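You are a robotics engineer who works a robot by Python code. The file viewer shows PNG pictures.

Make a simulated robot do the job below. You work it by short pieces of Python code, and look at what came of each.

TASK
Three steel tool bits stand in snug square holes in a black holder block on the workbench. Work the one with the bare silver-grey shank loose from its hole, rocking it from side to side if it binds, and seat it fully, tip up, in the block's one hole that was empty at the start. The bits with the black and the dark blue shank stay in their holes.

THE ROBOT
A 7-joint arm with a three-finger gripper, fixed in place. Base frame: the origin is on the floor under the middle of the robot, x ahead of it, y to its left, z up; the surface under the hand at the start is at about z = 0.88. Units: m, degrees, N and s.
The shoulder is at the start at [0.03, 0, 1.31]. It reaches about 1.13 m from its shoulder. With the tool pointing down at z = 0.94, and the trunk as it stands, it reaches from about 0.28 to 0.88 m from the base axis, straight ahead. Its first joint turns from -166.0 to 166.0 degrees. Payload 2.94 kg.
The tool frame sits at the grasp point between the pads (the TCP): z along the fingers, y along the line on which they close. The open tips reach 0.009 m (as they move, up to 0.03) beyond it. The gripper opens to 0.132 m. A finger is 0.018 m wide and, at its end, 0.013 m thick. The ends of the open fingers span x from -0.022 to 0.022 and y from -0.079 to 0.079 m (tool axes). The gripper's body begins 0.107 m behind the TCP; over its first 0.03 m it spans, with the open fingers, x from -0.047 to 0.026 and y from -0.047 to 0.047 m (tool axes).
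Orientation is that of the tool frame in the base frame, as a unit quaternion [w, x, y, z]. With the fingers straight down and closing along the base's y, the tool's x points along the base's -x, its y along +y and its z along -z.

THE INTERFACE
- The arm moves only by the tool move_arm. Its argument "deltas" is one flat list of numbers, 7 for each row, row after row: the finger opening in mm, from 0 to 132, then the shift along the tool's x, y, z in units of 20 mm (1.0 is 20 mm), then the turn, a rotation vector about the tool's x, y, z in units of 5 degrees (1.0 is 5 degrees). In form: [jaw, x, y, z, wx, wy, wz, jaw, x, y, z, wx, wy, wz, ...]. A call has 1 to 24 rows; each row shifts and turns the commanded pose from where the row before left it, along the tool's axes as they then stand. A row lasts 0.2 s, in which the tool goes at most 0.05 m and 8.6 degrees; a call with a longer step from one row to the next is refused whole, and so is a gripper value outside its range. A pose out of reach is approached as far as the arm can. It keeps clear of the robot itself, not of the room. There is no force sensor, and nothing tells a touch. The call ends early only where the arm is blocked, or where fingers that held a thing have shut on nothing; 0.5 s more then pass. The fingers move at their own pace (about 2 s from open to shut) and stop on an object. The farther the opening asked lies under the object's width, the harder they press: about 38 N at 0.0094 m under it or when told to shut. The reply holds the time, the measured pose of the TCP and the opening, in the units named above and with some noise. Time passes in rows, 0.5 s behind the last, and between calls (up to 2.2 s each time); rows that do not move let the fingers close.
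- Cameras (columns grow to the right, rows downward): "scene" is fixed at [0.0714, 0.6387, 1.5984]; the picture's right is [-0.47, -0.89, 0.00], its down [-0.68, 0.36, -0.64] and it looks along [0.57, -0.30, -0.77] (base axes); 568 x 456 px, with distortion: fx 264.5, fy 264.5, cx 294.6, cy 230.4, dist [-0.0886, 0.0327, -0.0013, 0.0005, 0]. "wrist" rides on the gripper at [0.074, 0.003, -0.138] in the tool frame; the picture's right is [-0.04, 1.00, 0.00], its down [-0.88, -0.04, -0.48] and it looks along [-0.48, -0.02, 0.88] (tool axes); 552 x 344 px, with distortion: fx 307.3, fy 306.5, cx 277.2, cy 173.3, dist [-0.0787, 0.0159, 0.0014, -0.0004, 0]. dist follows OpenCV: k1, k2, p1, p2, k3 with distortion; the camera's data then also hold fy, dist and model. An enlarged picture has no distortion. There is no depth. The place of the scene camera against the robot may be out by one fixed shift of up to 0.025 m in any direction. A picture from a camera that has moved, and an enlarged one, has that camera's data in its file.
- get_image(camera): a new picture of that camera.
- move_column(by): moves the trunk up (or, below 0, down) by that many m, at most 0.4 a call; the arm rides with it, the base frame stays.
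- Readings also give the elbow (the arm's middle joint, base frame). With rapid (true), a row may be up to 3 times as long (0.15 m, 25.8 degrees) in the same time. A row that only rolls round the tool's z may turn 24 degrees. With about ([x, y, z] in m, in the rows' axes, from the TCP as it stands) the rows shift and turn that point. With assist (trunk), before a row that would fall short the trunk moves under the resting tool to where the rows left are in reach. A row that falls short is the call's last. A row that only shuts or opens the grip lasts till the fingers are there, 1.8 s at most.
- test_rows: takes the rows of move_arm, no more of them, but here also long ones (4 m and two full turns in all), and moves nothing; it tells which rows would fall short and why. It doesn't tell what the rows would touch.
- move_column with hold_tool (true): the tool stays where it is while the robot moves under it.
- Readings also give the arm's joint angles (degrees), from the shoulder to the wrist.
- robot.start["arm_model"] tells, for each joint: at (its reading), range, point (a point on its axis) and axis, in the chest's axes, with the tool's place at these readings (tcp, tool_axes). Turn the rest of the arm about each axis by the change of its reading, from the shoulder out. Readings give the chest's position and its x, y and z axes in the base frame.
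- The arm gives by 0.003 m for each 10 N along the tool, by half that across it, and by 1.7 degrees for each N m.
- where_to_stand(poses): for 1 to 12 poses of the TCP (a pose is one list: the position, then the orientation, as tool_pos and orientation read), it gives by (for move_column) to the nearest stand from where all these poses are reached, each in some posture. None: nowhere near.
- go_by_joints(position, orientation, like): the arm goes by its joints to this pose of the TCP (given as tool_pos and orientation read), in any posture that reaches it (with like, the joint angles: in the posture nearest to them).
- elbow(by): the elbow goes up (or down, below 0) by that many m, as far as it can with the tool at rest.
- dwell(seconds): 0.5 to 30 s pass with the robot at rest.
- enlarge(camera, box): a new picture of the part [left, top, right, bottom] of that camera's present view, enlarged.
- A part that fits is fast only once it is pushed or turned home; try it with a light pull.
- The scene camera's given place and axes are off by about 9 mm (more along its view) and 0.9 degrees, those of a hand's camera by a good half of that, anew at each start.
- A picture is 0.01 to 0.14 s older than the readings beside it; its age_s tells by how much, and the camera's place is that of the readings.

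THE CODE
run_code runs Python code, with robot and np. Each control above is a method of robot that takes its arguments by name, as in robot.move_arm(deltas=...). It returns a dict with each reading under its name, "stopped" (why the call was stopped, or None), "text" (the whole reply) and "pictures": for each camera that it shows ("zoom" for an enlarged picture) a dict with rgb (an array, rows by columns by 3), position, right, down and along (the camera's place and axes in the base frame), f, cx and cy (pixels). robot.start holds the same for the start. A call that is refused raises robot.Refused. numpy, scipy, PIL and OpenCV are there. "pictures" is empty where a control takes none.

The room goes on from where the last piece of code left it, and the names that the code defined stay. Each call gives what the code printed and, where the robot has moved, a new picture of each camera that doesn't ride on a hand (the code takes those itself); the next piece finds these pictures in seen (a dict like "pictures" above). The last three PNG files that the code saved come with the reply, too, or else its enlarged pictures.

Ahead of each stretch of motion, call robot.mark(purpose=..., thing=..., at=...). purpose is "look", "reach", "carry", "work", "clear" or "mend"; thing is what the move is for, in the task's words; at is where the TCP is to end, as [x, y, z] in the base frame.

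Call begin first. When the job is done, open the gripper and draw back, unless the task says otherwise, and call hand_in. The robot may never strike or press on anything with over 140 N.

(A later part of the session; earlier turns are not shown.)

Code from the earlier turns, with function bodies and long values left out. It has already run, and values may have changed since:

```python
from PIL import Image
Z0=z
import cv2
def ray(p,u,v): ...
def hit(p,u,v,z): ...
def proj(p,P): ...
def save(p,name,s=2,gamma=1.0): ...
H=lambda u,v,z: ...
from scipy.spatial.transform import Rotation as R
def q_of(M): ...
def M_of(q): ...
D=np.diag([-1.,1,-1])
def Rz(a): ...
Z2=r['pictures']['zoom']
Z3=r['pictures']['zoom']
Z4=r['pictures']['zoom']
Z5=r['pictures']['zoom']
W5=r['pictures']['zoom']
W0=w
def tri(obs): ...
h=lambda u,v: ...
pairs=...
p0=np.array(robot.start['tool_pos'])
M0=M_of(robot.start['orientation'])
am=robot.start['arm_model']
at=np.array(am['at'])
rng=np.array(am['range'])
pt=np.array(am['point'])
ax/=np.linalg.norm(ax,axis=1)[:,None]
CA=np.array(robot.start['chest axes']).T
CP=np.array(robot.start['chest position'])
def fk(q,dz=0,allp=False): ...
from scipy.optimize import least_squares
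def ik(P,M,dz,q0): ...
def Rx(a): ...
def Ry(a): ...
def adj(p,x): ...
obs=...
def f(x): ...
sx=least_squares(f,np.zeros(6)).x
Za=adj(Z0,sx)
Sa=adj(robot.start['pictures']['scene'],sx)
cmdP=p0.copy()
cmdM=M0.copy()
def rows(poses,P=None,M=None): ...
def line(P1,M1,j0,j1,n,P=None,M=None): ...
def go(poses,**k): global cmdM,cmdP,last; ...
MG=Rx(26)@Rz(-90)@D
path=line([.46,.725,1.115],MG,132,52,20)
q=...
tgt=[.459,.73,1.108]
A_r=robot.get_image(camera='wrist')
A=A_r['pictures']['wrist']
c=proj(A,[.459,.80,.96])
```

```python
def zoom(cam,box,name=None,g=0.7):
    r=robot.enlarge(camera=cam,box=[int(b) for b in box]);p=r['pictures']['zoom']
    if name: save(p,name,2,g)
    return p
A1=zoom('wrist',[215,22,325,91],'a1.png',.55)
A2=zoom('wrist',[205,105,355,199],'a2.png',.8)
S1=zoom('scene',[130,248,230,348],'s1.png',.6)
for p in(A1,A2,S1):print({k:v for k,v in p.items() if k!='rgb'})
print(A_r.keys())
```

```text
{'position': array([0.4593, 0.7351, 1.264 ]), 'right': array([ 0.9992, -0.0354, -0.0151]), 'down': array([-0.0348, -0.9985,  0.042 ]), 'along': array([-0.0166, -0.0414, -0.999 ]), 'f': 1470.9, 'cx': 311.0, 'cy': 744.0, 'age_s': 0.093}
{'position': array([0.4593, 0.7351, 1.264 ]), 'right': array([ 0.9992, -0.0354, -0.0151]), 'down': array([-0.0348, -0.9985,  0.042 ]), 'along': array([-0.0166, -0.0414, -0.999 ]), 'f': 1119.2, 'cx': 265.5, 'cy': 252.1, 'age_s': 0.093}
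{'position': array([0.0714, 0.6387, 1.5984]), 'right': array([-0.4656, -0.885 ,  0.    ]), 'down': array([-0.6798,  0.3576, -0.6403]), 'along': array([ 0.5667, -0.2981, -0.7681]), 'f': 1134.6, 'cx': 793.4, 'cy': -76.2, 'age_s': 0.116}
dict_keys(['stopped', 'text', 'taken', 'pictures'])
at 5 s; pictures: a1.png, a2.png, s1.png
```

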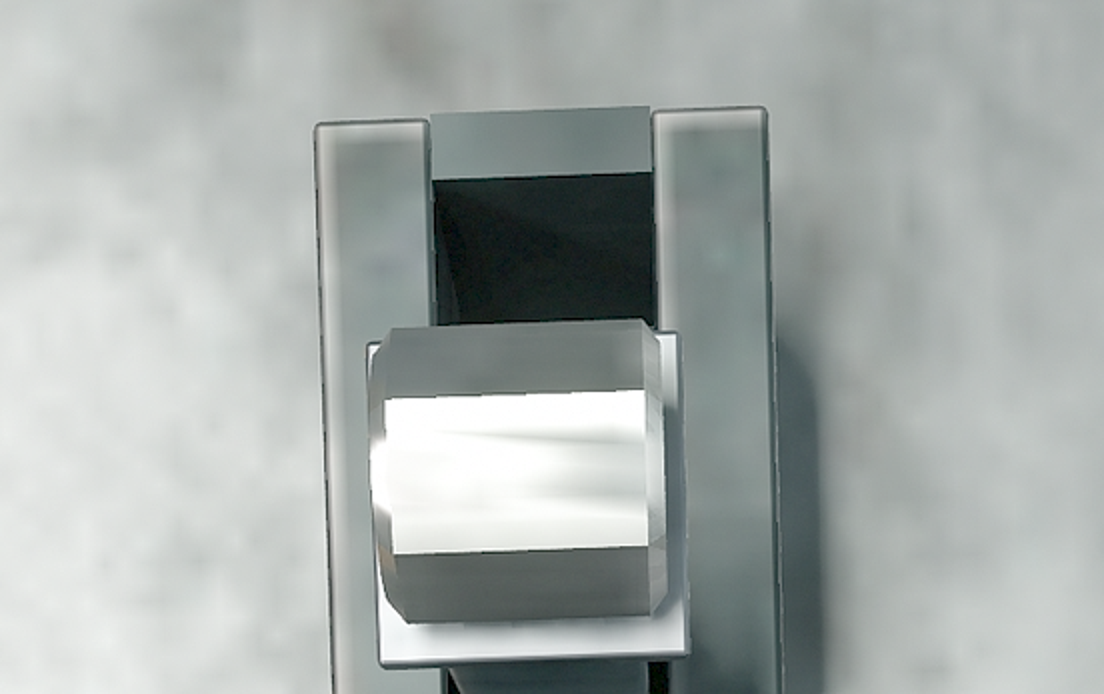

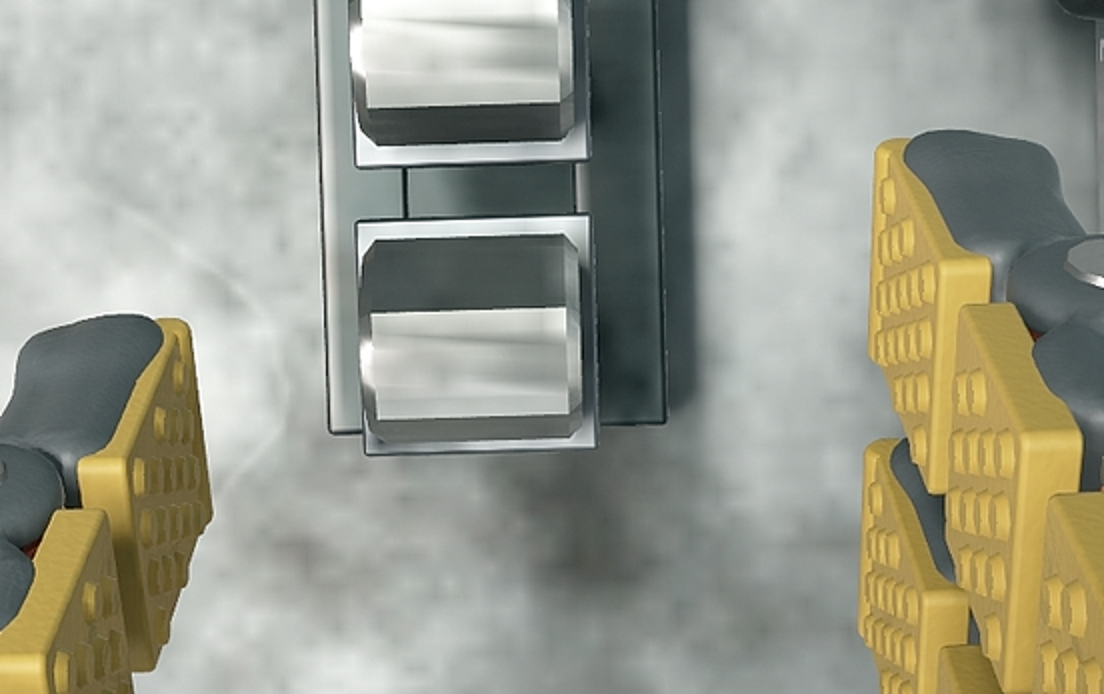

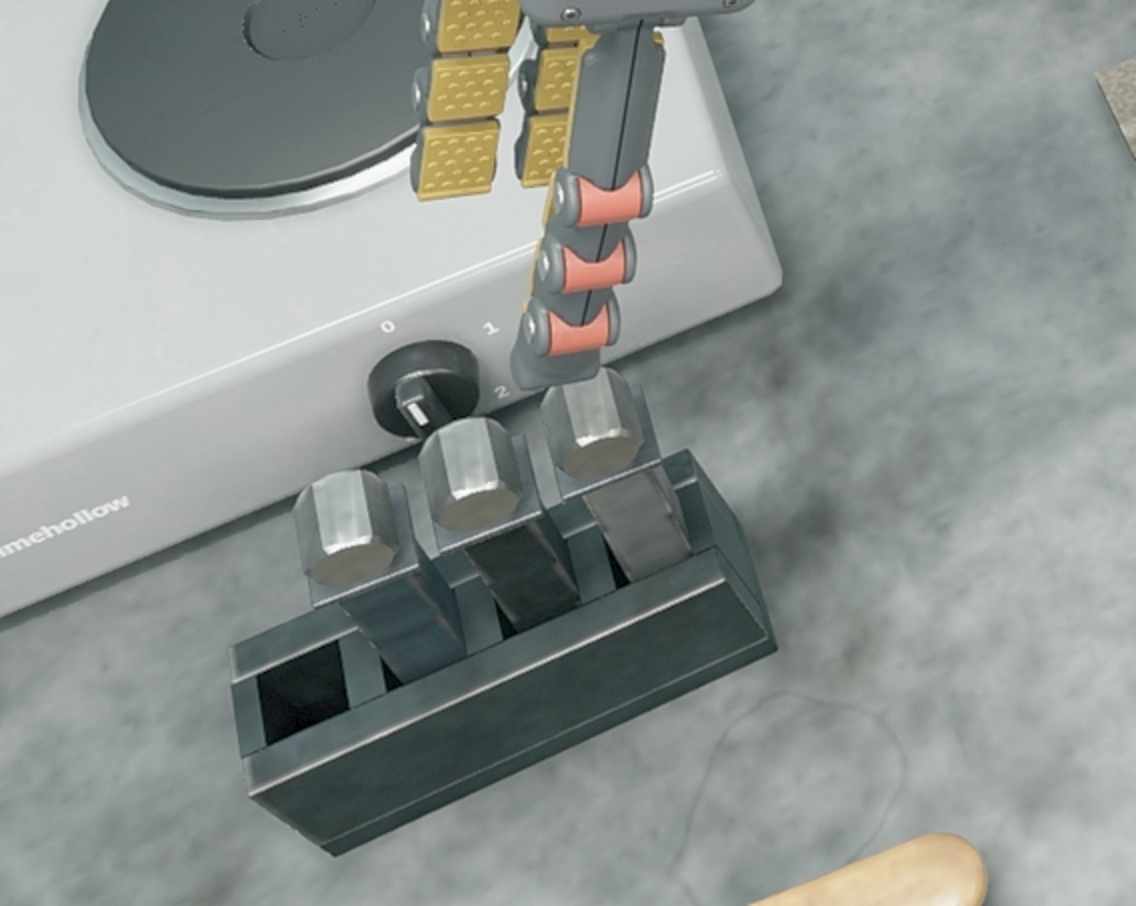

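```python
camT=M0.T@(np.array(W0['position'])-p0);camR=M0.T@np.array([W0['right'],W0['down'],W0['along']]).T
MA=M_of(last['orientation']);pA=np.array(last['tool_pos'])
print(camT,MA.T@(np.array(A['position'])-pA));print(camR.round(4),(MA.T@np.array([A['right'],A['down'],A['along']]).T).round(4))
def tool_of(p):
    C=np.array([p['right'],p['down'],p['along']]).T;M=R.from_matrix(C@camR.T).as_matrix();return np.array(p['position'])-M@camT,M
def adjw(p,x):
    P,M=tool_of(p);return adj(p,np.r_[M@x[:3],M@x[3:]])
TA=tool_of(A);T0=tool_of(W0)
init=dict(bx=.455,by=.80,byaw=0,L=.137,W=.048,zt=.937,zb=.88,hole=.023,pitch=.033,zc=1.0,col=.0275,s_x=.455,s_y=.75,k_x=.455,k_y=.78,b_x=.455,b_y=.81,e54=.028,e132=.008,pw=.009,pl=.024)
names=list(init)
def B(g,x,y,z): return np.array([g['bx'],g['by'],0])+Rz(g['byaw']*100)@[x,y,z]
def top(a,b): return lambda g:B(g,a*g['W']/2,b*g['L']/2,g['zt'])
def bot(a,b): return lambda g:B(g,a*g['W']/2,b*g['L']/2,g['zb'])
def hol(i,a,b): return lambda g:B(g,a*g['hole']/2,(1.5-i)*g['pitch']+b*g['hole']/2,g['zt'])
def col(n,a,b): return lambda g:np.array([g[n+'_x'],g[n+'_y'],g['zc']])+Rz(g['byaw']*100)@[a*g['col']/2,b*g['col']/2,0]
def pad(T,gap,e,cx,sx_,sy,up=0): return lambda g:T[0]+T[1]@[cx+sx_*g['pw'],sy*gap/2,g[e]-up*g['pl']]
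O=[]
def add(p,kind,L,s=2):
    for uv,fn in L:O.append((p,kind,h(*uv),fn,s/2))
add(Z0,'s',[((260,745),top(-1,1)),((845,479),top(-1,-1)),((235,561),top(1,1)),((801,316),top(1,-1)),((365,820),bot(-1,1)),((911,566),bot(-1,-1)),((268,597),hol(0,1,1)),((369,553),hol(0,1,-1)),((383,637),hol(0,-1,-1)),((277,685),hol(0,-1,1)),((427,617),hol(1,-1,1)),((572,552),hol(2,-1,1)),((710,490),hol(3,-1,1)),
 ((645,380),col('s',-1,1)),((767,333),col('s',-1,-1)),((742,238),col('s',1,-1)),((494,447),col('k',-1,1)),((618,396),col('k',-1,-1)),((339,512),col('b',-1,1)),((468,463),col('b',-1,-1))])
add(A1,'w',[((313,121),top(-1,1)),((768,104),top(1,1)),((433,180),hol(0,-1,1)),((652,172),hol(0,1,1)),((366,343),col('b',-1,1)),((682,331),col('b',1,1)),((379,667),col('b',-1,-1)),((691,655),col('b',1,-1))])
add(A2,'w',[((328,435),top(-1,-1)),((667,425),top(1,-1)),((356,220),col('s',-1,1)),((593,212),col('s',1,1)),((364,457),col('s',-1,-1)),((601,449),col('s',1,-1)),((355,169),col('k',-1,-1)),((592,162),col('k',1,-1))])
pa=lambda *a:pad(TA,.054,'e54',*a);pb=lambda *a:pad(T0,.132,'e132',*a)
add(A2,'w',[((190,318),pa(0,1,-1)),((214,522),pa(0,-1,-1)),((874,140),pa(.013,1,1)),((868,358),pa(.013,-1,1)),((864,441),pa(-.013,1,1)),((859,635),pa(-.013,-1,1)),((128,460),pa(0,1,-1,1)),((158,671),pa(0,-1,-1,1)),((941,262),pa(.013,1,1,1)),((928,494),pa(.013,-1,1,1)),((921,592),pa(-.013,1,1,1))],4)
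add(S1,'s',[((418,199),pa(.013,1,1)),((492,192),pa(.013,-1,1)),((522,187),pa(-.013,1,1)),((426,129),pa(.013,1,1,1)),((500,122),pa(.013,-1,1,1))],3)
add(W5,'w',[((648,402),pb(.013,1,1)),((632,488),pb(.013,-1,1)),((627,522),pb(-.013,1,1)),((614,597),pb(-.013,-1,1)),((715,457),pb(.013,1,1,1)),((692,551),pb(.013,-1,1,1))],4)
add(Z4,'s',[((641,692),pb(0,-1,-1)),((676,715),pb(0,1,-1)),((401,833),pb(.013,1,1))],5)
for k in ('mat','spot','spot2','knob'):
    X=tri([(Z5,*h(*pairs[k][0])),(W5,*h(*pairs[k][1]))])[0]
    for i,c in enumerate('xyz'): init[k+c]=X[i]
    fn=(lambda k:lambda g:np.array([g[k+c] for c in 'xyz']))(k)
    add(Z5,'s',[(pairs[k][0],fn)],4);add(W5,'w',[(pairs[k][1],fn)],3)
def solve():
    global g,SX,WX,res
    names=list(init)
    def f(x):
        g=dict(zip(names,x[12:]));cache={};r=[]
        for p,k,uv,fn,s in O:
            if id(p) not in cache: cache[id(p)]=adj(p,x[:6]) if k=='s' else adjw(p,x[6:12])
            r.append((proj(cache[id(p)],fn(g))-uv)/s)
        return np.r_[np.concatenate(r),x[:3]/.015,x[3:6]/np.radians(.6),x[6:9]/.003,x[9:12]/np.radians(.35),(g['zb']-.88)/.004,(g['e132']-.0085)/.001]
    res=least_squares(f,np.r_[sx,np.zeros(6),[init[n] for n in names]],x_scale=.001,loss='soft_l1')
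    sd=np.sqrt(np.diag(np.linalg.inv(res.jac.T@res.jac)))
    g=dict(zip(names,res.x[12:]));SX=res.x[:6];WX=res.x[6:12]
    print('scene',SX[:3].round(4),np.degrees(SX[3:]).round(2),'wrist',WX[:3].round(4),np.degrees(WX[3:]).round(2))
    print({n:(round(float(g[n]),4),round(float(s),4)) for n,s in zip(names,sd[12:])});print(res.fun.round(1))
solve()
```

```text
[ 0.07414102  0.00292949 -0.13511065] [ 0.07218726  0.00184667 -0.13668313]
[[-4.380e-02 -8.768e-01 -4.788e-01]
 [ 9.991e-01 -3.860e-02 -2.080e-02]
 [-3.000e-04 -4.793e-01  8.776e-01]] [[-4.460e-02 -8.789e-01 -4.749e-01]
 [ 9.989e-01 -3.950e-02 -2.080e-02]
 [-5.000e-04 -4.754e-01  8.798e-01]]
scene [-0.0182 -0.0113  0.0201] [ 0.19 -0.43  0.21] wrist [ 0.0052 -0.0002  0.0016] [-0.03  0.11 -0.38]
{'bx': (0.4503, 0.0008), 'by': (0.8082, 0.0011), 'byaw': (-0.0003, 0.0015), 'L': (0.1393, 0.001), 'W': (0.0495, 0.0004), 'zt': (0.9383, 0.0021), 'zb': (0.8797, 0.0026), 'hole': (0.0238, 0.0003), 'pitch': (0.0341, 0.0003), 'zc': (1.0008, 0.0016), 'col': (0.028, 0.0002), 's_x': (0.45, 0.0005), 's_y': (0.7502, 0.0006), 'k_x': (0.45, 0.0005), 'k_y': (0.7841, 0.0008), 'b_x': (0.45, 0.0005), 'b_y': (0.818, 0.0009), 'e54': (0.0285, 0.0012), 'e132': (0.0083, 0.001), 'pw': (0.009, 0.0001), 'pl': (0.0245, 0.0006), 'matx': (0.588, 0.0013), 'maty': (0.262, 0.0013), 'matz': (0.8862, 0.0024), 'spotx': (0.6021, 0.0013), 'spoty': (0.1719, 0.0013), 'spotz': (0.8827, 0.0025), 'spot2x': (0.6139, 0.0014), 'spot2y': (0.2134, 0.0013), 'spot2z': (0.8825, 0.0025), 'knobx': (0.6498, 0.0014), 'knoby': (0.0955, 0.0012), 'knobz': (0.9412, 0.0028)}
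[-1.4  0.3  0.3  0.3 -1.3  0.2 -0.8  0.  -0.8  0.5 -0.1  0.4 -0.3 -0.8
  0.2 -1.2  0.4 -0.1  1.4 -0.9  0.5 -0.   0.   0.3  1.   0.   0.3  1.8
 -0.3 -0.8 -1.  -1.4  0.5  0.8  0.8 -0.6  0.4  2.1  0.1 -1.2  0.3  0.3
 -0.4  0.9  0.1 -0.5 -0.6 -0.3  0.3  0.7  0.3  1.3 -1.1 -1.8  0.2 -0.8
  0.1 -0.1  0.3 -0.  -0.1 -0.4  0.4  0.  -0.3  0.1 -0.3  0.7 -0.2 -0.2
  0.4 -0.3 -1.   0.1 -0.9 -0.7  1.2 -0.9  0.6 -1.1  0.8  0.4  0.2 -0.7
  2.6  0.5  2.6  2.6 -2.8 -0.5 -2.7  1.7 -2.2  1.5 -0.4 -0.1 -0.7 -0.7
 -0.2 -0.3  0.   3.   0.3  2.7  1.1 -0.8  1.2 -0.5  0.8 -0.1  0.7 -0.2
 -0.9 -0.4 -0.6  0.4  0.  -0.2 -0.6 -0.  -0.1 -0.2 -0.  -0.  -0.  -0.
  0.1  0.   0.   0.   0.2  0.1  0.1  0.2  0.5  0.3  0.2  0.4 -1.2 -0.8
  1.3  0.3 -0.7  0.4  1.7 -0.1  0.5 -0.1  0.3 -1.1 -0.1 -0.2]
at 5 s; pictures: none, as the robot has not moved
```

```python
camT=np.array([.074,.003,-.138]);camR=R.from_matrix((camR+MA.T@np.array([A['right'],A['down'],A['along']]).T)/2).as_matrix()
n=tool_of(A);print(n[0],pA,cmdP);TA[0][:]=n[0];TA[1][:]=n[1]
n=tool_of(W0);print(n[0],p0);T0[0][:]=n[0];T0[1][:]=n[1]
init['lean']=.04
def colf(g,n,a,b): return np.array([g[n+'_x'],g[n+'_y'],g['zc']])+Rz(g['byaw']*100)@Rx(g['lean']*100)@[a*g['col']/2,b*g['col']/2,0]
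def col(n,a,b): return lambda g:colf(g,n,a,b)
for i,o in enumerate(O):
    if o[3].__qualname__.startswith('col.'):
        cl=dict(zip(o[3].__code__.co_freevars,[c.cell_contents for c in o[3].__closure__]));O[i]=(o[0],o[1],o[2],col(cl['n'],cl['a'],cl['b']),o[4])
solve()
def boost(p,name,hi=50):
    a=cv2.GaussianBlur(p['rgb'].astype(np.float32),(0,0),1.0);a=(255*np.clip(a/hi,0,1)**.7).astype(np.uint8);Image.fromarray(a).resize((a.shape[1]*2,a.shape[0]*2),Image.BICUBIC).save(name)
boost(Z3,'b1.png',40)
A3=zoom('wrist',[200,30,340,120]);boost(A3,'b2.png',45)
```

```text
[0.45695786 0.72939553 1.10750408] [0.4581 0.7301 1.1095] [0.459 0.73  1.108]
[0.65145966 0.03982446 1.10927765] [0.6513 0.0399 1.112 ]
scene [-0.0187 -0.0109  0.019 ] [ 0.22 -0.4   0.21] wrist [ 0.0048 -0.0001  0.0037] [ 0.03  0.19 -0.41]
{'bx': (0.45, 0.0008), 'by': (0.8093, 0.0012), 'byaw': (0.0002, 0.0015), 'L': (0.1394, 0.0011), 'W': (0.0496, 0.0004), 'zt': (0.936, 0.0024), 'zb': (0.8774, 0.0028), 'hole': (0.0238, 0.0003), 'pitch': (0.0341, 0.0003), 'zc': (0.9987, 0.0017), 'col': (0.0279, 0.0002), 's_x': (0.4499, 0.0005), 's_y': (0.7511, 0.0007), 'k_x': (0.4498, 0.0005), 'k_y': (0.785, 0.0008), 'b_x': (0.4498, 0.0005), 'b_y': (0.8189, 0.001), 'e54': (0.0281, 0.0013), 'e132': (0.0081, 0.0011), 'pw': (0.009, 0.0001), 'pl': (0.0248, 0.0006), 'matx': (0.5879, 0.0014), 'maty': (0.2621, 0.0013), 'matz': (0.8833, 0.0025), 'spotx': (0.602, 0.0013), 'spoty': (0.1719, 0.0013), 'spotz': (0.8796, 0.0026), 'spot2x': (0.6138, 0.0014), 'spot2y': (0.2134, 0.0013), 'spot2z': (0.8795, 0.0026), 'knobx': (0.6499, 0.0015), 'knoby': (0.0954, 0.0012), 'knobz': (0.9382, 0.0028), 'lean': (0.0443, 0.0122)}
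[-1.3  0.5  0.2  0.1 -1.3  0.4 -1.  -0.1 -0.6  0.5 -0.2  0.2 -0.3 -0.7
  0.2 -1.1  0.4 -0.1  1.5 -0.8  0.6  0.  -0.   0.3  0.9 -0.1 -0.3  0.3
  0.1 -0.2 -0.5 -0.4 -0.1 -0.4  1.4  0.2 -0.1  0.7  1.  -0.6  0.3  0.3
 -0.3  0.8  0.1 -0.5 -0.6 -0.3  0.2 -0.4  0.1  0.2 -0.1 -0.5 -0.1  0.4
  0.  -0.   0.4  0.  -0.2 -0.1  0.2  0.3  0.4 -0.2 -0.6  0.4  0.2 -0.1
 -0.2 -0.3 -0.8  0.1 -0.8 -0.8  1.2 -1.   0.6 -1.1  0.7  0.5  0.2 -0.6
  2.5  0.5  2.4  2.7 -2.8 -0.5 -2.6  1.8 -2.1  1.7 -0.3 -0.  -0.6 -0.7
 -0.2 -0.3  0.1  2.9  0.3  2.6  1.  -0.9  1.1 -0.6  0.8 -0.2  0.7 -0.3
 -0.9 -0.5 -0.5  0.3 -0.1 -0.3 -0.7 -0.2 -0.2 -0.2  0.1  0.   0.   0.1
  0.1  0.1  0.1  0.1  0.2  0.2  0.1  0.2  0.5  0.3  0.2  0.4 -1.2 -0.7
  1.3  0.4 -0.7  0.3  1.6 -0.   1.2  0.1  0.5 -1.2 -0.7 -0.4]
at 5 s; pictures: b1.png, b2.png
```

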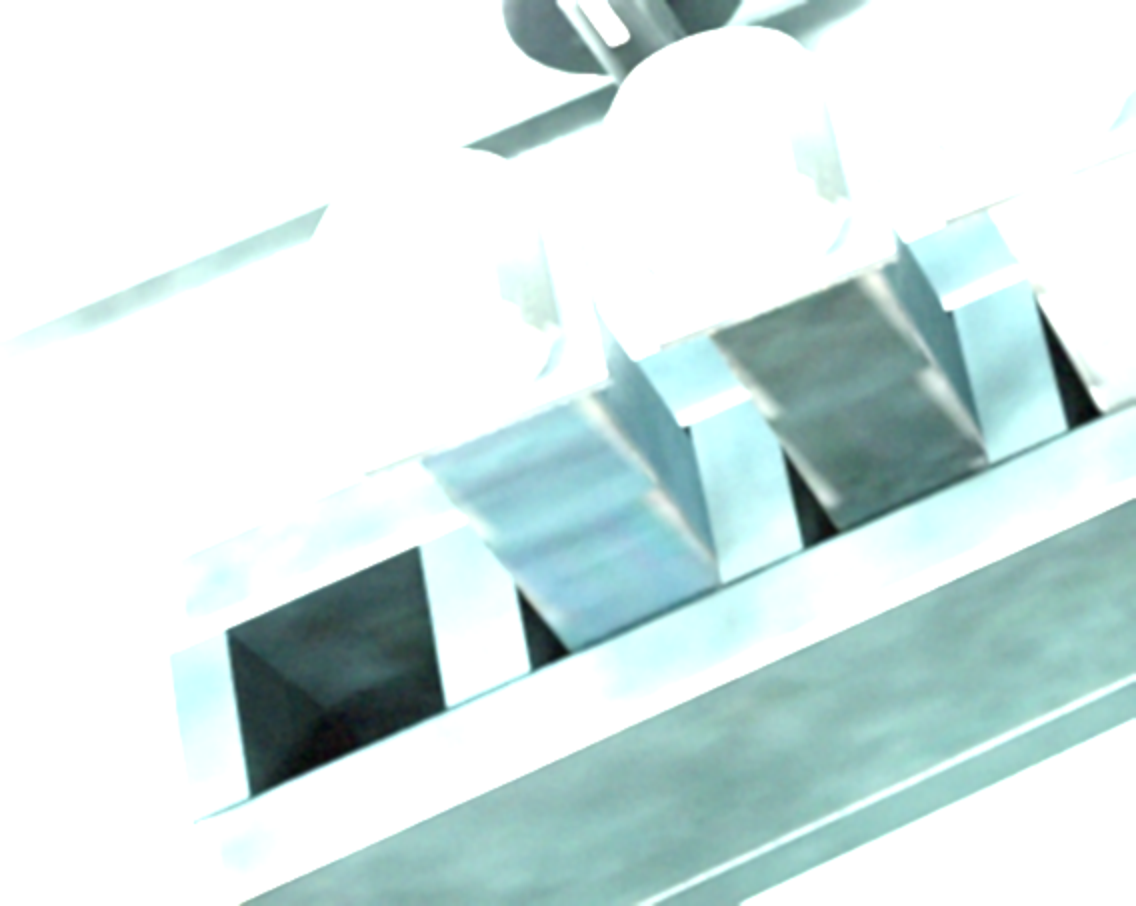

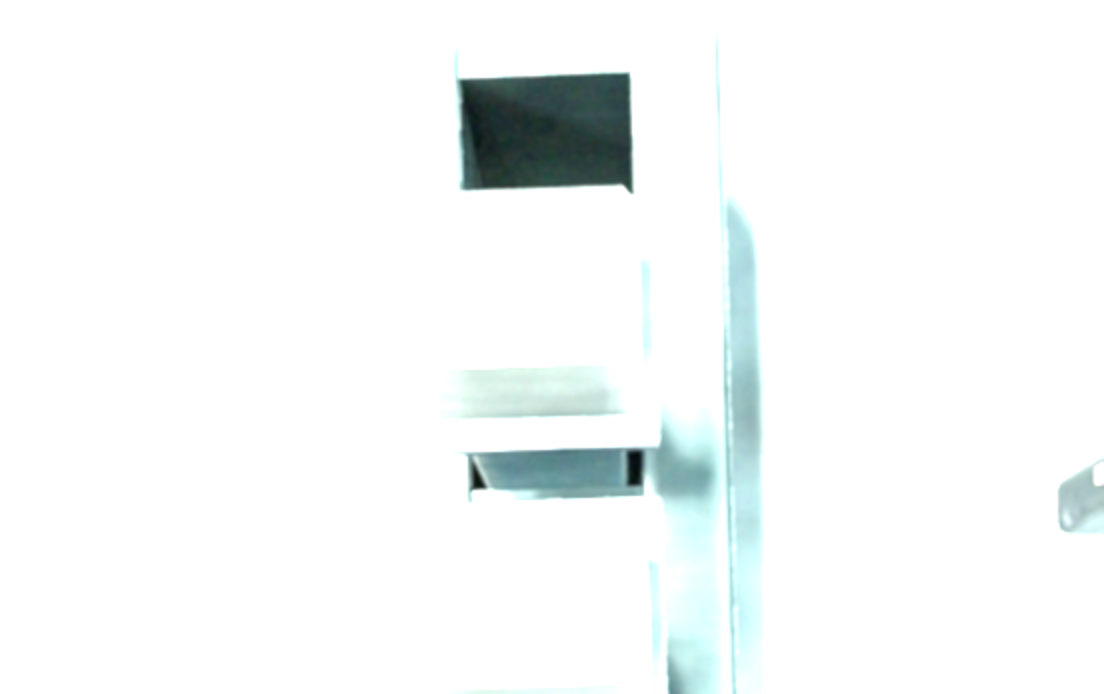

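```python
def hitx(p,u,v,x):
    o,d=ray(p,u,v); return o+d*(x-o[0])/d[0]
Z2a=adj(Z2,SX)
cc=np.array([g['s_x'],g['s_y'],g['zc']])
pts=np.array([Rx(-4.43)@(hitx(Z2a,*h(*uv),g['s_x']-.0125)-cc) for uv in [(397,432),(412,450),(450,457),(500,447),(550,420),(587,375),(570,356),(530,349),(480,357),(435,379),(408,404)]])
print((pts*1000).round(1))
s=least_squares(lambda c:np.hypot(pts[:,1]-c[0],pts[:,2]-c[1])-c[2],[0,.01,.01]);print(s.x,s.fun.round(4))
print('shank',[(Rx(-4.43)@(hitx(Z2a,*h(*uv),g['s_x']-.01)-cc)*1000).round(1) for uv in [(443,500),(565,716),(617,435),(717,643),(665,540)]])
G=cc+Rx(4.43)@[0,0,s.x[1]];print(G)
off=cmdP-TA[0];print(off)
for th in (24,25,26):
    Mt=Rx(th)@Rz(-90)@D
    for dz in (0,.07):
        P=np.array([.45,.8605,G[2]+dz])+off-Mt[:,2]*.027
        print(th,dz,robot.test_rows(deltas=rows([(P,Mt,54)]))['text'],ik(P,Mt,0,np.array(last['joint angles']))[0].round())
```

```text
[[-12.5   9.8  12.4]
 [-12.5   9.4   7.7]
 [-12.5   6.3   3.3]
 [-12.5   1.2   1.3]
 [-12.5  -4.7   2.9]
 [-12.5 -10.4   9.1]
 [-12.5  -9.7  14.3]
 [-12.5  -6.4  18.7]
 [-12.5  -1.5  21. ]
 [-12.5   3.7  20. ]
 [-12.5   7.3  17.2]]
[-0.0002104   0.01107503  0.00993524] [ 0.0001  0.0002  0.0002 -0.0001 -0.0006  0.0004  0.0001 -0.0001  0.
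 -0.0002 -0.0002]
shank [array([-10. ,   9.7,  -9.1]), array([-10. ,  10.1, -67.5]), array([-10. ,  -9.9,  -9.7]), array([-10. ,  -9. , -64.9]), array([-10. ,  -9.2, -36.5])]
[0.44985131 0.75019924 1.00971186]
[0.00204214 0.00060447 0.00049592]
24 0 every row is in reach [-60.  79.  -1.  29.  15.  53. 144.]
24 0.07 every row is in reach [-60.  75.  -2.  29.  14.  57. 145.]
25 0 every row is in reach [-60.  77.   0.  31.  16.  50. 142.]
25 0.07 every row is in reach [-60.  73.  -0.  32.  15.  55. 144.]
26 0 every row is in reach [-60.  75.   2.  33.  17.  48. 141.]
26 0.07 every row is in reach [-60.  71.   1.  34.  16.  53. 143.]
at 5 s; pictures: scene
```

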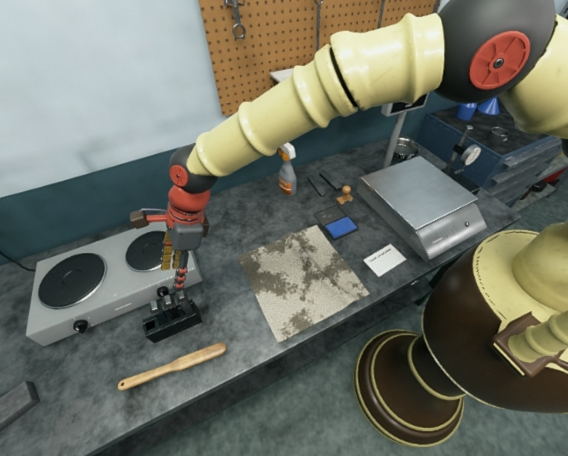

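```python
MG=Rx(29)@Rz(-90)@D
off=np.array([.0017,.0004,0.])
PG=G+off-MG[:,2]*.026
robot.mark(purpose='reach',thing='tool bit with the silver-grey shank',at=[float(v) for v in PG])
go(line(PG,MG,54,40,8))
Bw=robot.get_image(camera='wrist')['pictures']['wrist'];save(Bw,'a.png',2,.7)
B1=zoom('wrist',[185,105,375,224],'a2.png',.8)
S2=zoom('scene',[150,268,214,332],'s1.png',.6)
TB=tool_of(B1);print(TB[0],cmdP,np.degrees(R.from_matrix(TB[1]@cmdM.T).as_rotvec()))
print([(proj(adjw(B1,WX),colf(g,'s',a,b))*2+.5).round() for a in(-1,1) for b in(1,-1)])
print([(proj(adj(S2,SX),TB[0]+TB[1]@[a,.02,.029])*2+.5).round() for a in(.022,.004,-.004,-.022)])
```

```text
clock: 7.8
tool_pos: [0.4506, 0.7381, 1.0325]
orientation: [-0.175, 0.683, 0.686, 0.178]
finger_gap: 0.0422
joint angles: [-55.4, 47.3, 20.2, 62.5, 33.7, 29.4, 118.4]
elbow: [0.2501, 0.3154, 1.5097]
joints allow a turn about the tool's z of: [50.0, -300.0]
trunk travel left (down, up): [-0.373, 0.167]
chest position: [0.005, 0.0088, 1.3092]
chest axes: [[1.0, 0.0, -0.004], [0.0, 1.0, -0.0062], [0.004, 0.0062, 1.0]]
stopped None err mm [-1.   0.1  0. ] deg [-0.08 -0.3   0.17]
[0.44991901 0.73777999 1.03221163] [0.45155131 0.73799419 1.03245198] [-0.03408838 -0.30231372  0.19291029]
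[array([402., 205.]), array([411., 465.]), array([663., 197.]), array([670., 457.])]
[array([413., 328.]), array([517., 314.]), array([562., 307.]), array([660., 293.])]
at 8 s; pictures: scene, a.png, a2.png, s1.png
```

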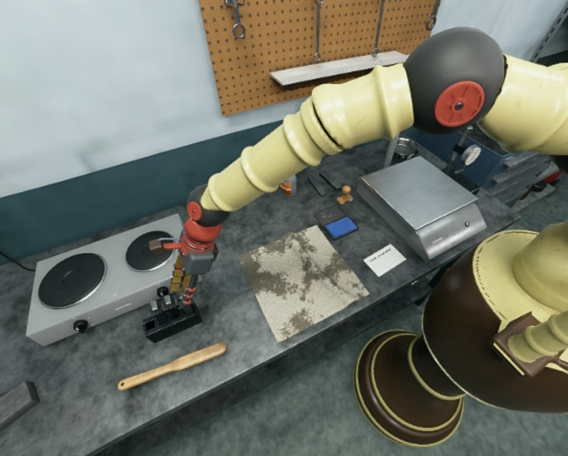

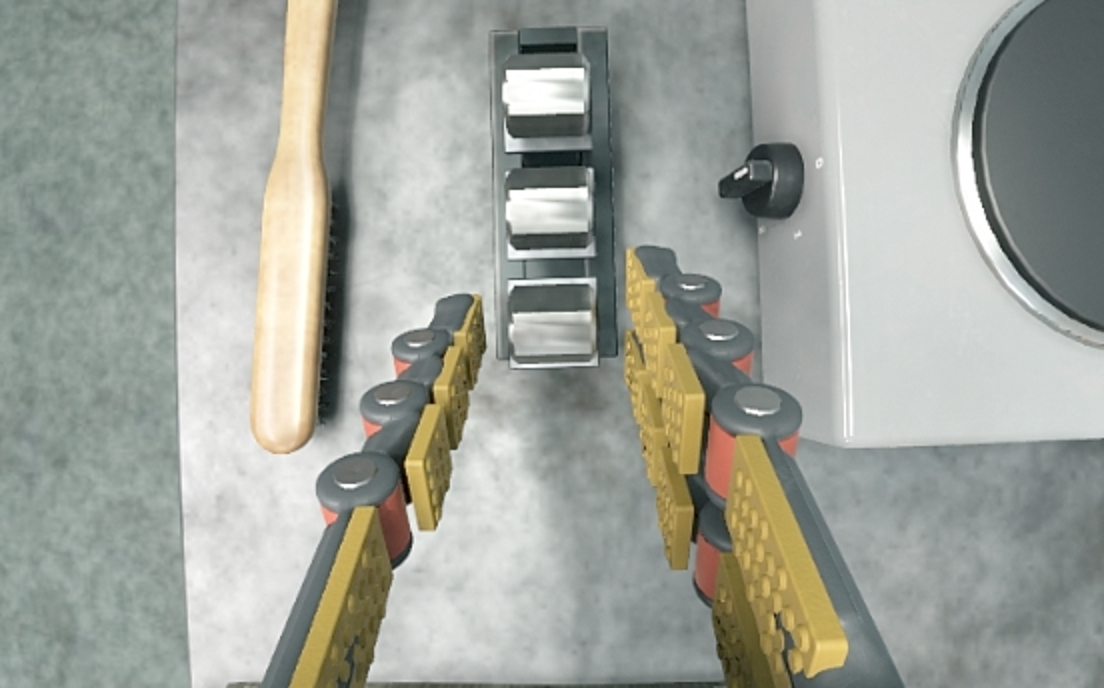

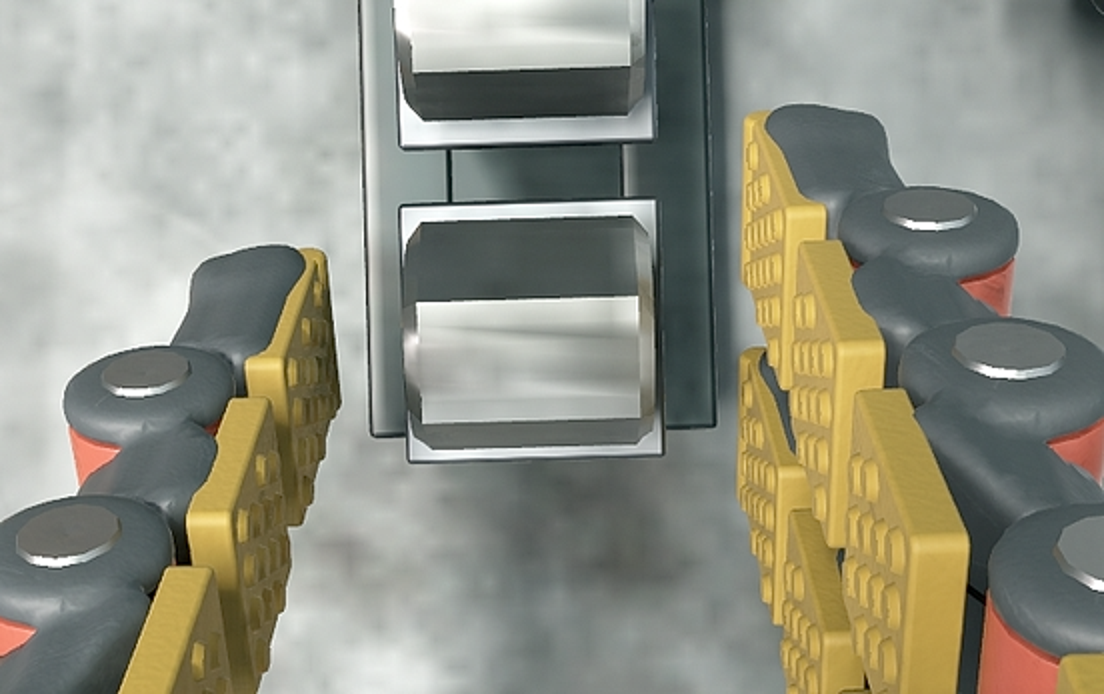

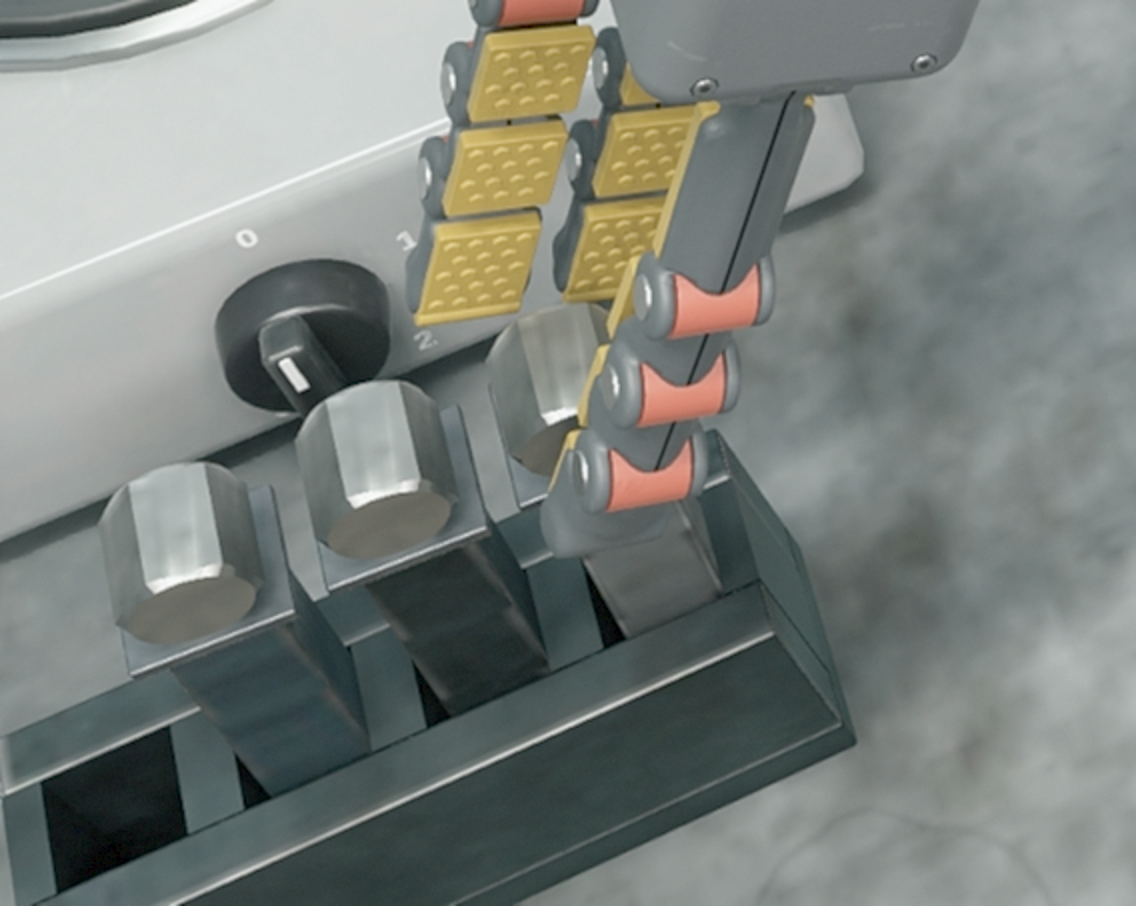

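```python
init['e42']=.028
for c in 'xyz': init['dB'+c]=0;init['rB'+c]=0
dyn={id(B1):'B'}
def dpose(g,k): return np.array([g['d'+k+c] for c in 'xyz']),np.array([g['r'+k+c] for c in 'xyz'])
def Tadj(g,k,T):
    d,r=dpose(g,k);return T[0]+d,R.from_rotvec(r).as_matrix()@T[1]
def padk(k,T,gap,e,cx,sx_,sy,up=0):
    def fn(g):
        P,M=Tadj(g,k,T);return P+M@[cx+sx_*g['pw'],sy*gap/2,g[e]-up*g['pl']]
    return fn
pc=lambda *a:padk('B',TB,.0422,'e42',*a)
add(B1,'w',[((399,205),col('s',-1,1)),((658,198),col('s',1,1)),((407,463),col('s',-1,-1)),((665,456),col('s',1,-1)),((398,150),col('k',-1,-1)),((657,142),col('k',1,-1)),((370,438),top(-1,-1)),((718,428),top(1,-1))])
add(B1,'w',[((325,248),pc(0,1,-1)),((342,405),pc(0,-1,-1)),((744,112),pc(.013,1,1)),((742,284),pc(.013,-1,1)),((740,350),pc(-.013,1,1)),((738,500),pc(-.013,-1,1))],4)
add(S2,'s',[((415,325),pc(.013,1,1)),((519,313),pc(.013,-1,1)),((564,303),pc(-.013,1,1))],3)
add(S2,'s',[((775,634),top(-1,-1)),((717,427),top(1,-1)),((857,742),bot(-1,-1)),((42,779),hol(0,1,1)),((171,724),hol(0,1,-1)),((188,834),hol(0,-1,-1)),((57,893),hol(0,-1,1)),((330,591),col('k',-1,1)),((489,528),col('k',-1,-1)),((459,404),col('k',1,-1)),((131,677),col('b',-1,1)),((296,613),col('b',-1,-1)),((273,486),col('b',1,-1))],3)
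keys=['B']
def camw(p,g,WX):
    if id(p) not in dyn: return adjw(p,WX)
    q=adjw(p,WX);P,M=tool_of(p);d,r=dpose(g,dyn[id(p)]);v=q['position']-P
    return adj(q,np.r_[d+R.from_rotvec(r).as_matrix()@v-v,r])
def solve():
    global g,SX,WX,res
    names=list(init)
    def f(x):
        g=dict(zip(names,x[12:]));cache={};r=[]
        for p,k,uv,fn,s in O:
            if id(p) not in cache: cache[id(p)]=adj(p,x[:6]) if k=='s' else camw(p,g,x[6:12])
            r.append((proj(cache[id(p)],fn(g))-uv)/s)
        for k in keys:
            d,ro=dpose(g,k);r+=[d/.001,ro/.003]
        return np.r_[np.concatenate(r),x[:3]/.015,x[3:6]/np.radians(.6),x[6:9]/.003,x[9:12]/np.radians(.35),(g['zb']-.88)/.004,(g['e132']-.0085)/.001]
    res=least_squares(f,np.r_[SX,WX,[g.get(n,init[n]) for n in names]],x_scale=.001,loss='soft_l1')
    sd=np.sqrt(np.diag(np.linalg.inv(res.jac.T@res.jac)))
    g=dict(zip(names,res.x[12:]));SX=res.x[:6];WX=res.x[6:12]
    print('scene',SX[:3].round(4),np.degrees(SX[3:]).round(2),'wrist',WX[:3].round(4),np.degrees(WX[3:]).round(2))
    print({n:(round(float(g[n]),4),round(float(s),4)) for n,s in zip(names,sd[12:]) if n[:3] not in('mat','spo','kno')});print(res.fun.round(1)[-80:])
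solve()
cc=np.array([g['s_x'],g['s_y'],g['zc']]);G=cc+Rx(4.43)@[0,0,.011]
P,M=Tadj(g,'B',TB);print('tip centre in tool',M.T@(G-P),'black',M.T@(G+[0,.034,0]-P),'collar low corner',M.T@(colf(g,'s',1,-1)-P))
```

```text
scene [-0.0192 -0.01    0.0176] [ 0.21 -0.51  0.14] wrist [0.0054 0.0001 0.0035] [ 0.07  0.09 -0.33]
{'bx': (0.45, 0.0007), 'by': (0.809, 0.001), 'byaw': (-0.0004, 0.0013), 'L': (0.139, 0.0008), 'W': (0.0495, 0.0003), 'zt': (0.9372, 0.0019), 'zb': (0.879, 0.0022), 'hole': (0.0238, 0.0002), 'pitch': (0.034, 0.0002), 'zc': (0.9994, 0.0015), 'col': (0.0278, 0.0001), 's_x': (0.4497, 0.0004), 's_y': (0.7511, 0.0006), 'k_x': (0.4498, 0.0004), 'k_y': (0.7849, 0.0007), 'b_x': (0.4498, 0.0004), 'b_y': (0.8188, 0.0008), 'e54': (0.0283, 0.0012), 'e132': (0.0081, 0.0011), 'pw': (0.0091, 0.0001), 'pl': (0.0246, 0.0006), 'lean': (0.0451, 0.0099), 'e42': (0.0289, 0.0013), 'dBx': (0.0003, 0.0004), 'rBx': (-0.0005, 0.0026), 'dBy': (-0.0001, 0.0003), 'rBy': (0.0006, 0.0026), 'dBz': (-0.0004, 0.0007), 'rBz': (0.0003, 0.0025)}
[-0.4 -0.2  0.6 -0.7  0.2  0.5  0.3  0.3  0.3 -0.1 -0.2 -0.1 -0.2  0.1
 -0.2  0.1 -0.3  0.1 -0.4  0.3  0.5 -0.6  0.2 -0.9  0.4 -0.1  0.2 -0.4
 -0.1 -0.3 -0.1 -1.2 -0.5  0.1 -0.2 -0.1 -0.5 -0.1 -0.1  0.7 -0.3  0.8
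 -0.2  0.2  0.3 -0.1 -0.  -0.  -0.6  0.2  0.   0.3  0.2  0.1 -0.   0.1
  0.4 -0.3 -0.3 -0.8  0.3 -0.1 -0.4 -0.2  0.2  0.1 -1.3 -0.7  1.2  0.4
 -0.9  0.2  1.8  0.   1.2  0.2  0.3 -0.9 -0.2 -0.4]
tip centre in tool [ 0.00063847 -0.00056639  0.02484011] black [ 0.03039313 -0.00044286  0.04129139] collar low corner [-0.01664597  0.01320225  0.02913631]
at 8 s; pictures: none, as the robot has not moved
```

```python
go([(cmdP,cmdM,14)])
C1=zoom('wrist',[185,105,375,224],'a2.png',.8)
S3=zoom('scene',[150,268,214,332],'s1.png',.6)
TC=tool_of(C1);print(TC[0],cmdP,np.degrees(R.from_matrix(TC[1]@cmdM.T).as_rotvec()))
```

```text
clock: 8.7
tool_pos: [0.4512, 0.7366, 1.0333]
orientation: [-0.175, 0.683, 0.687, 0.177]
finger_gap: 0.0257
joint angles: [-55.3, 47.3, 20.1, 62.5, 33.5, 29.5, 118.6]
elbow: [0.2516, 0.3186, 1.5124]
joints allow a turn about the tool's z of: [50.0, -300.0]
trunk travel left (down, up): [-0.373, 0.167]
chest position: [0.0049, 0.0087, 1.3092]
chest axes: [[1.0, 0.0, -0.004], [0.0, 1.0, -0.0062], [0.004, 0.0062, 1.0]]
stopped None err mm [-0.4 -1.4  0.8] deg [-0.18 -0.24  0.27]
[0.45139142 0.73724915 1.03281178] [0.45155131 0.73799419 1.03245198] [-0.08187696 -0.25555422  0.19353992]
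at 9 s; pictures: scene, a2.png, s1.png
```

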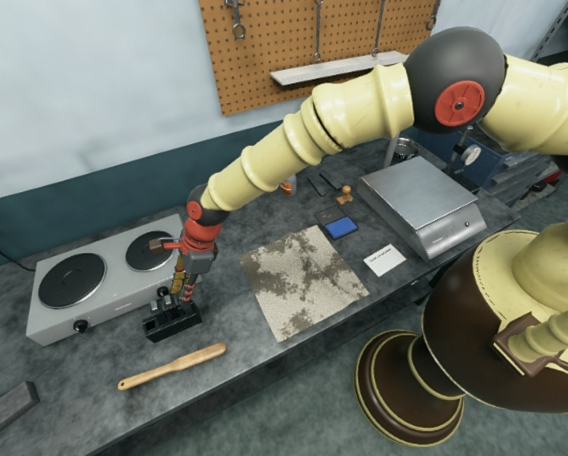

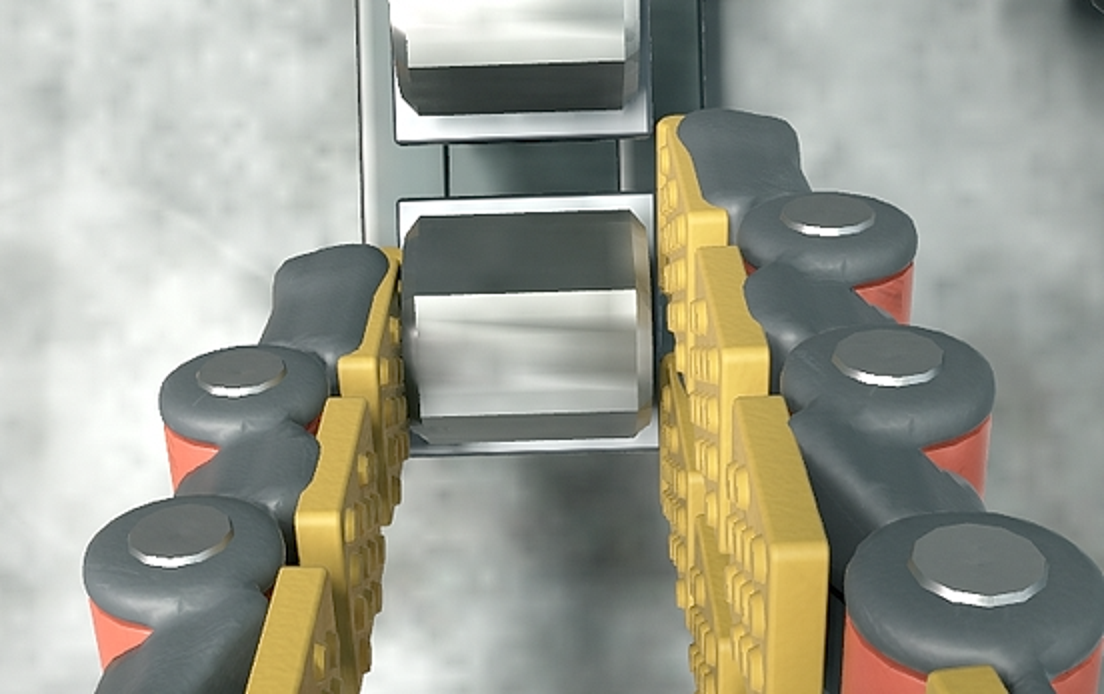

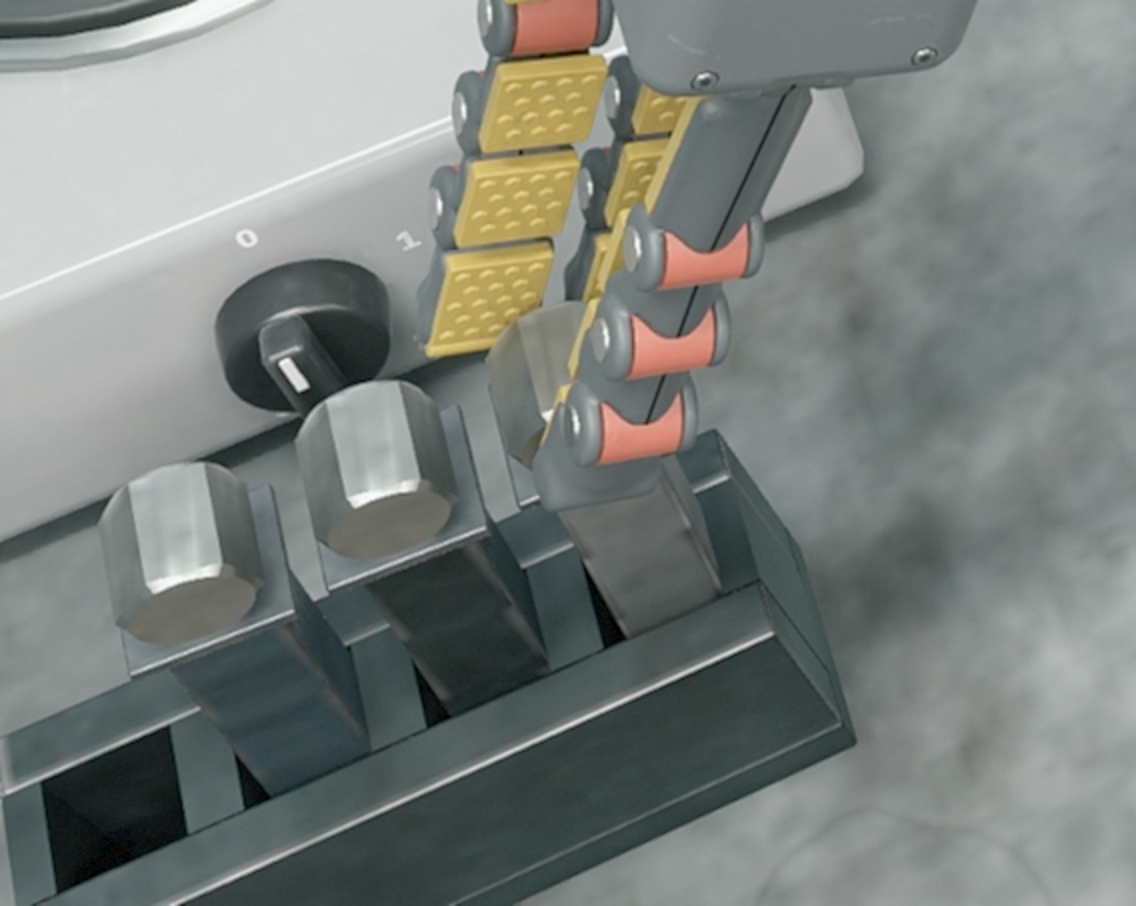

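```python
C2=zoom('wrist',[230,132,322,190],'a2.png',.7)
S4=zoom('scene',[165,280,205,312],'s1.png',.6)
r=robot.get_image(camera='wrist');print(r['text'],r['taken'])
print(tool_of(C2)[0])
```

```text
taken 
[0.45139142 0.73724915 1.03281178]
at 9 s; pictures: a2.png, s1.png
```

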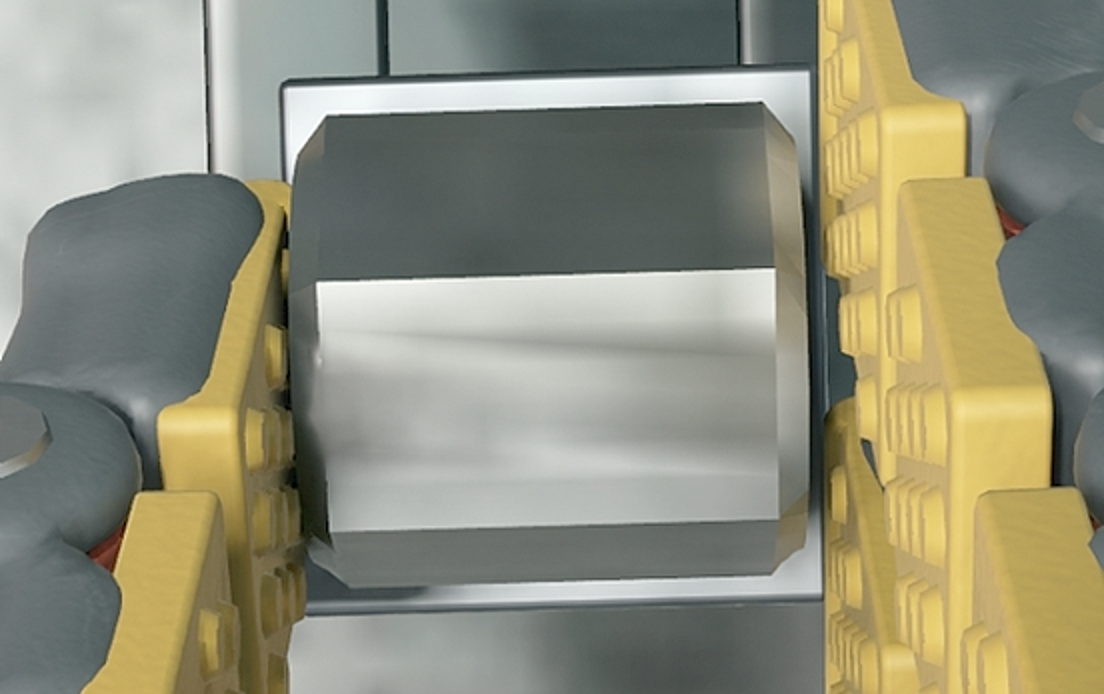

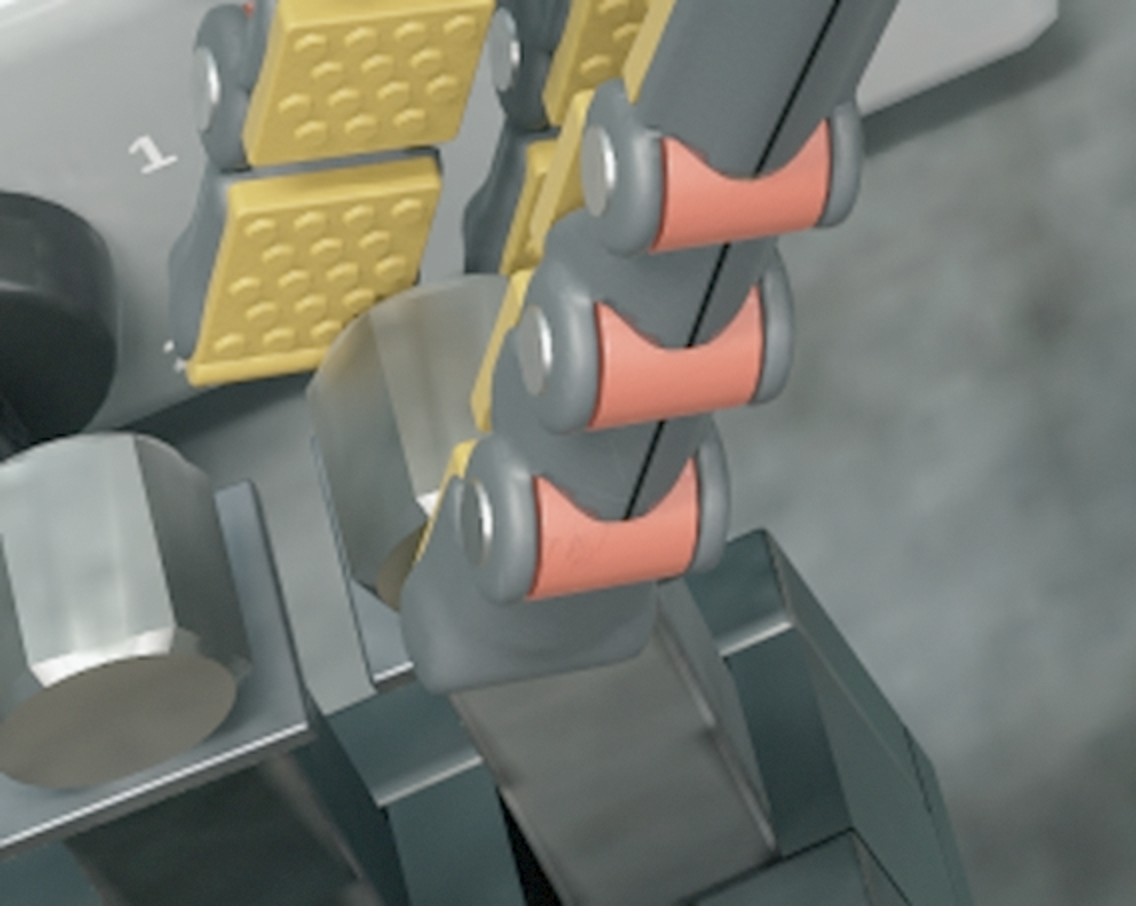

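```python
H4=B(g,0,-1.5*g['pitch'],g['zt']);H1=B(g,0,1.5*g['pitch'],g['zt']);print(H4,H1)
off=np.array([.001,.0004,0.])
rim0=cc+Rx(4.43)@[0,0,-(g['zc']-g['zt'])/np.cos(np.radians(4.43))];print(rim0)
PG=cmdP.copy()
def pull(s):
    k=min(1,s/.04);Rm=Rx(-4.43*k)
    rim=rim0+off+[0,(H4[1]-rim0[1])*k,0]
    return rim+Rm@(PG-rim0-off)+Rx(4.43*(1-k))@[0,0,s],Rm@MG,14
robot.mark(purpose='work',thing='tool bit with the silver-grey shank',at=[float(v) for v in pull(.066)[0]])
go([pull(s) for s in (.002,.006,.011,.015)])
D1=zoom('wrist',[185,105,375,224],'a2.png',.8)
S5=zoom('scene',[150,268,214,332],'s1.png',.6)
```

```text
[0.44992825 0.75798486 0.93718304] [0.44999346 0.86003908 0.93718304]
[0.44973036 0.75588207 0.93718304]
clock: 10.0
tool_pos: [0.4519, 0.7404, 1.0494]
orientation: [-0.166, 0.686, 0.688, 0.168]
finger_gap: 0.0257
joint angles: [-55.7, 47.4, 18.2, 62.3, 29.1, 31.8, 123.3]
elbow: [0.2479, 0.3171, 1.5156]
joints allow a turn about the tool's z of: [50.0, -300.0]
trunk travel left (down, up): [-0.373, 0.167]
chest position: [0.0056, 0.01, 1.3093]
chest axes: [[1.0, 0.0, -0.0043], [0.0, 1.0, -0.0067], [0.0043, 0.0067, 1.0]]
stopped None err mm [ 0.3 -0.4  1.5] deg [-0.01 -0.2   0.12]
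at 10 s; pictures: scene, a2.png, s1.png
```

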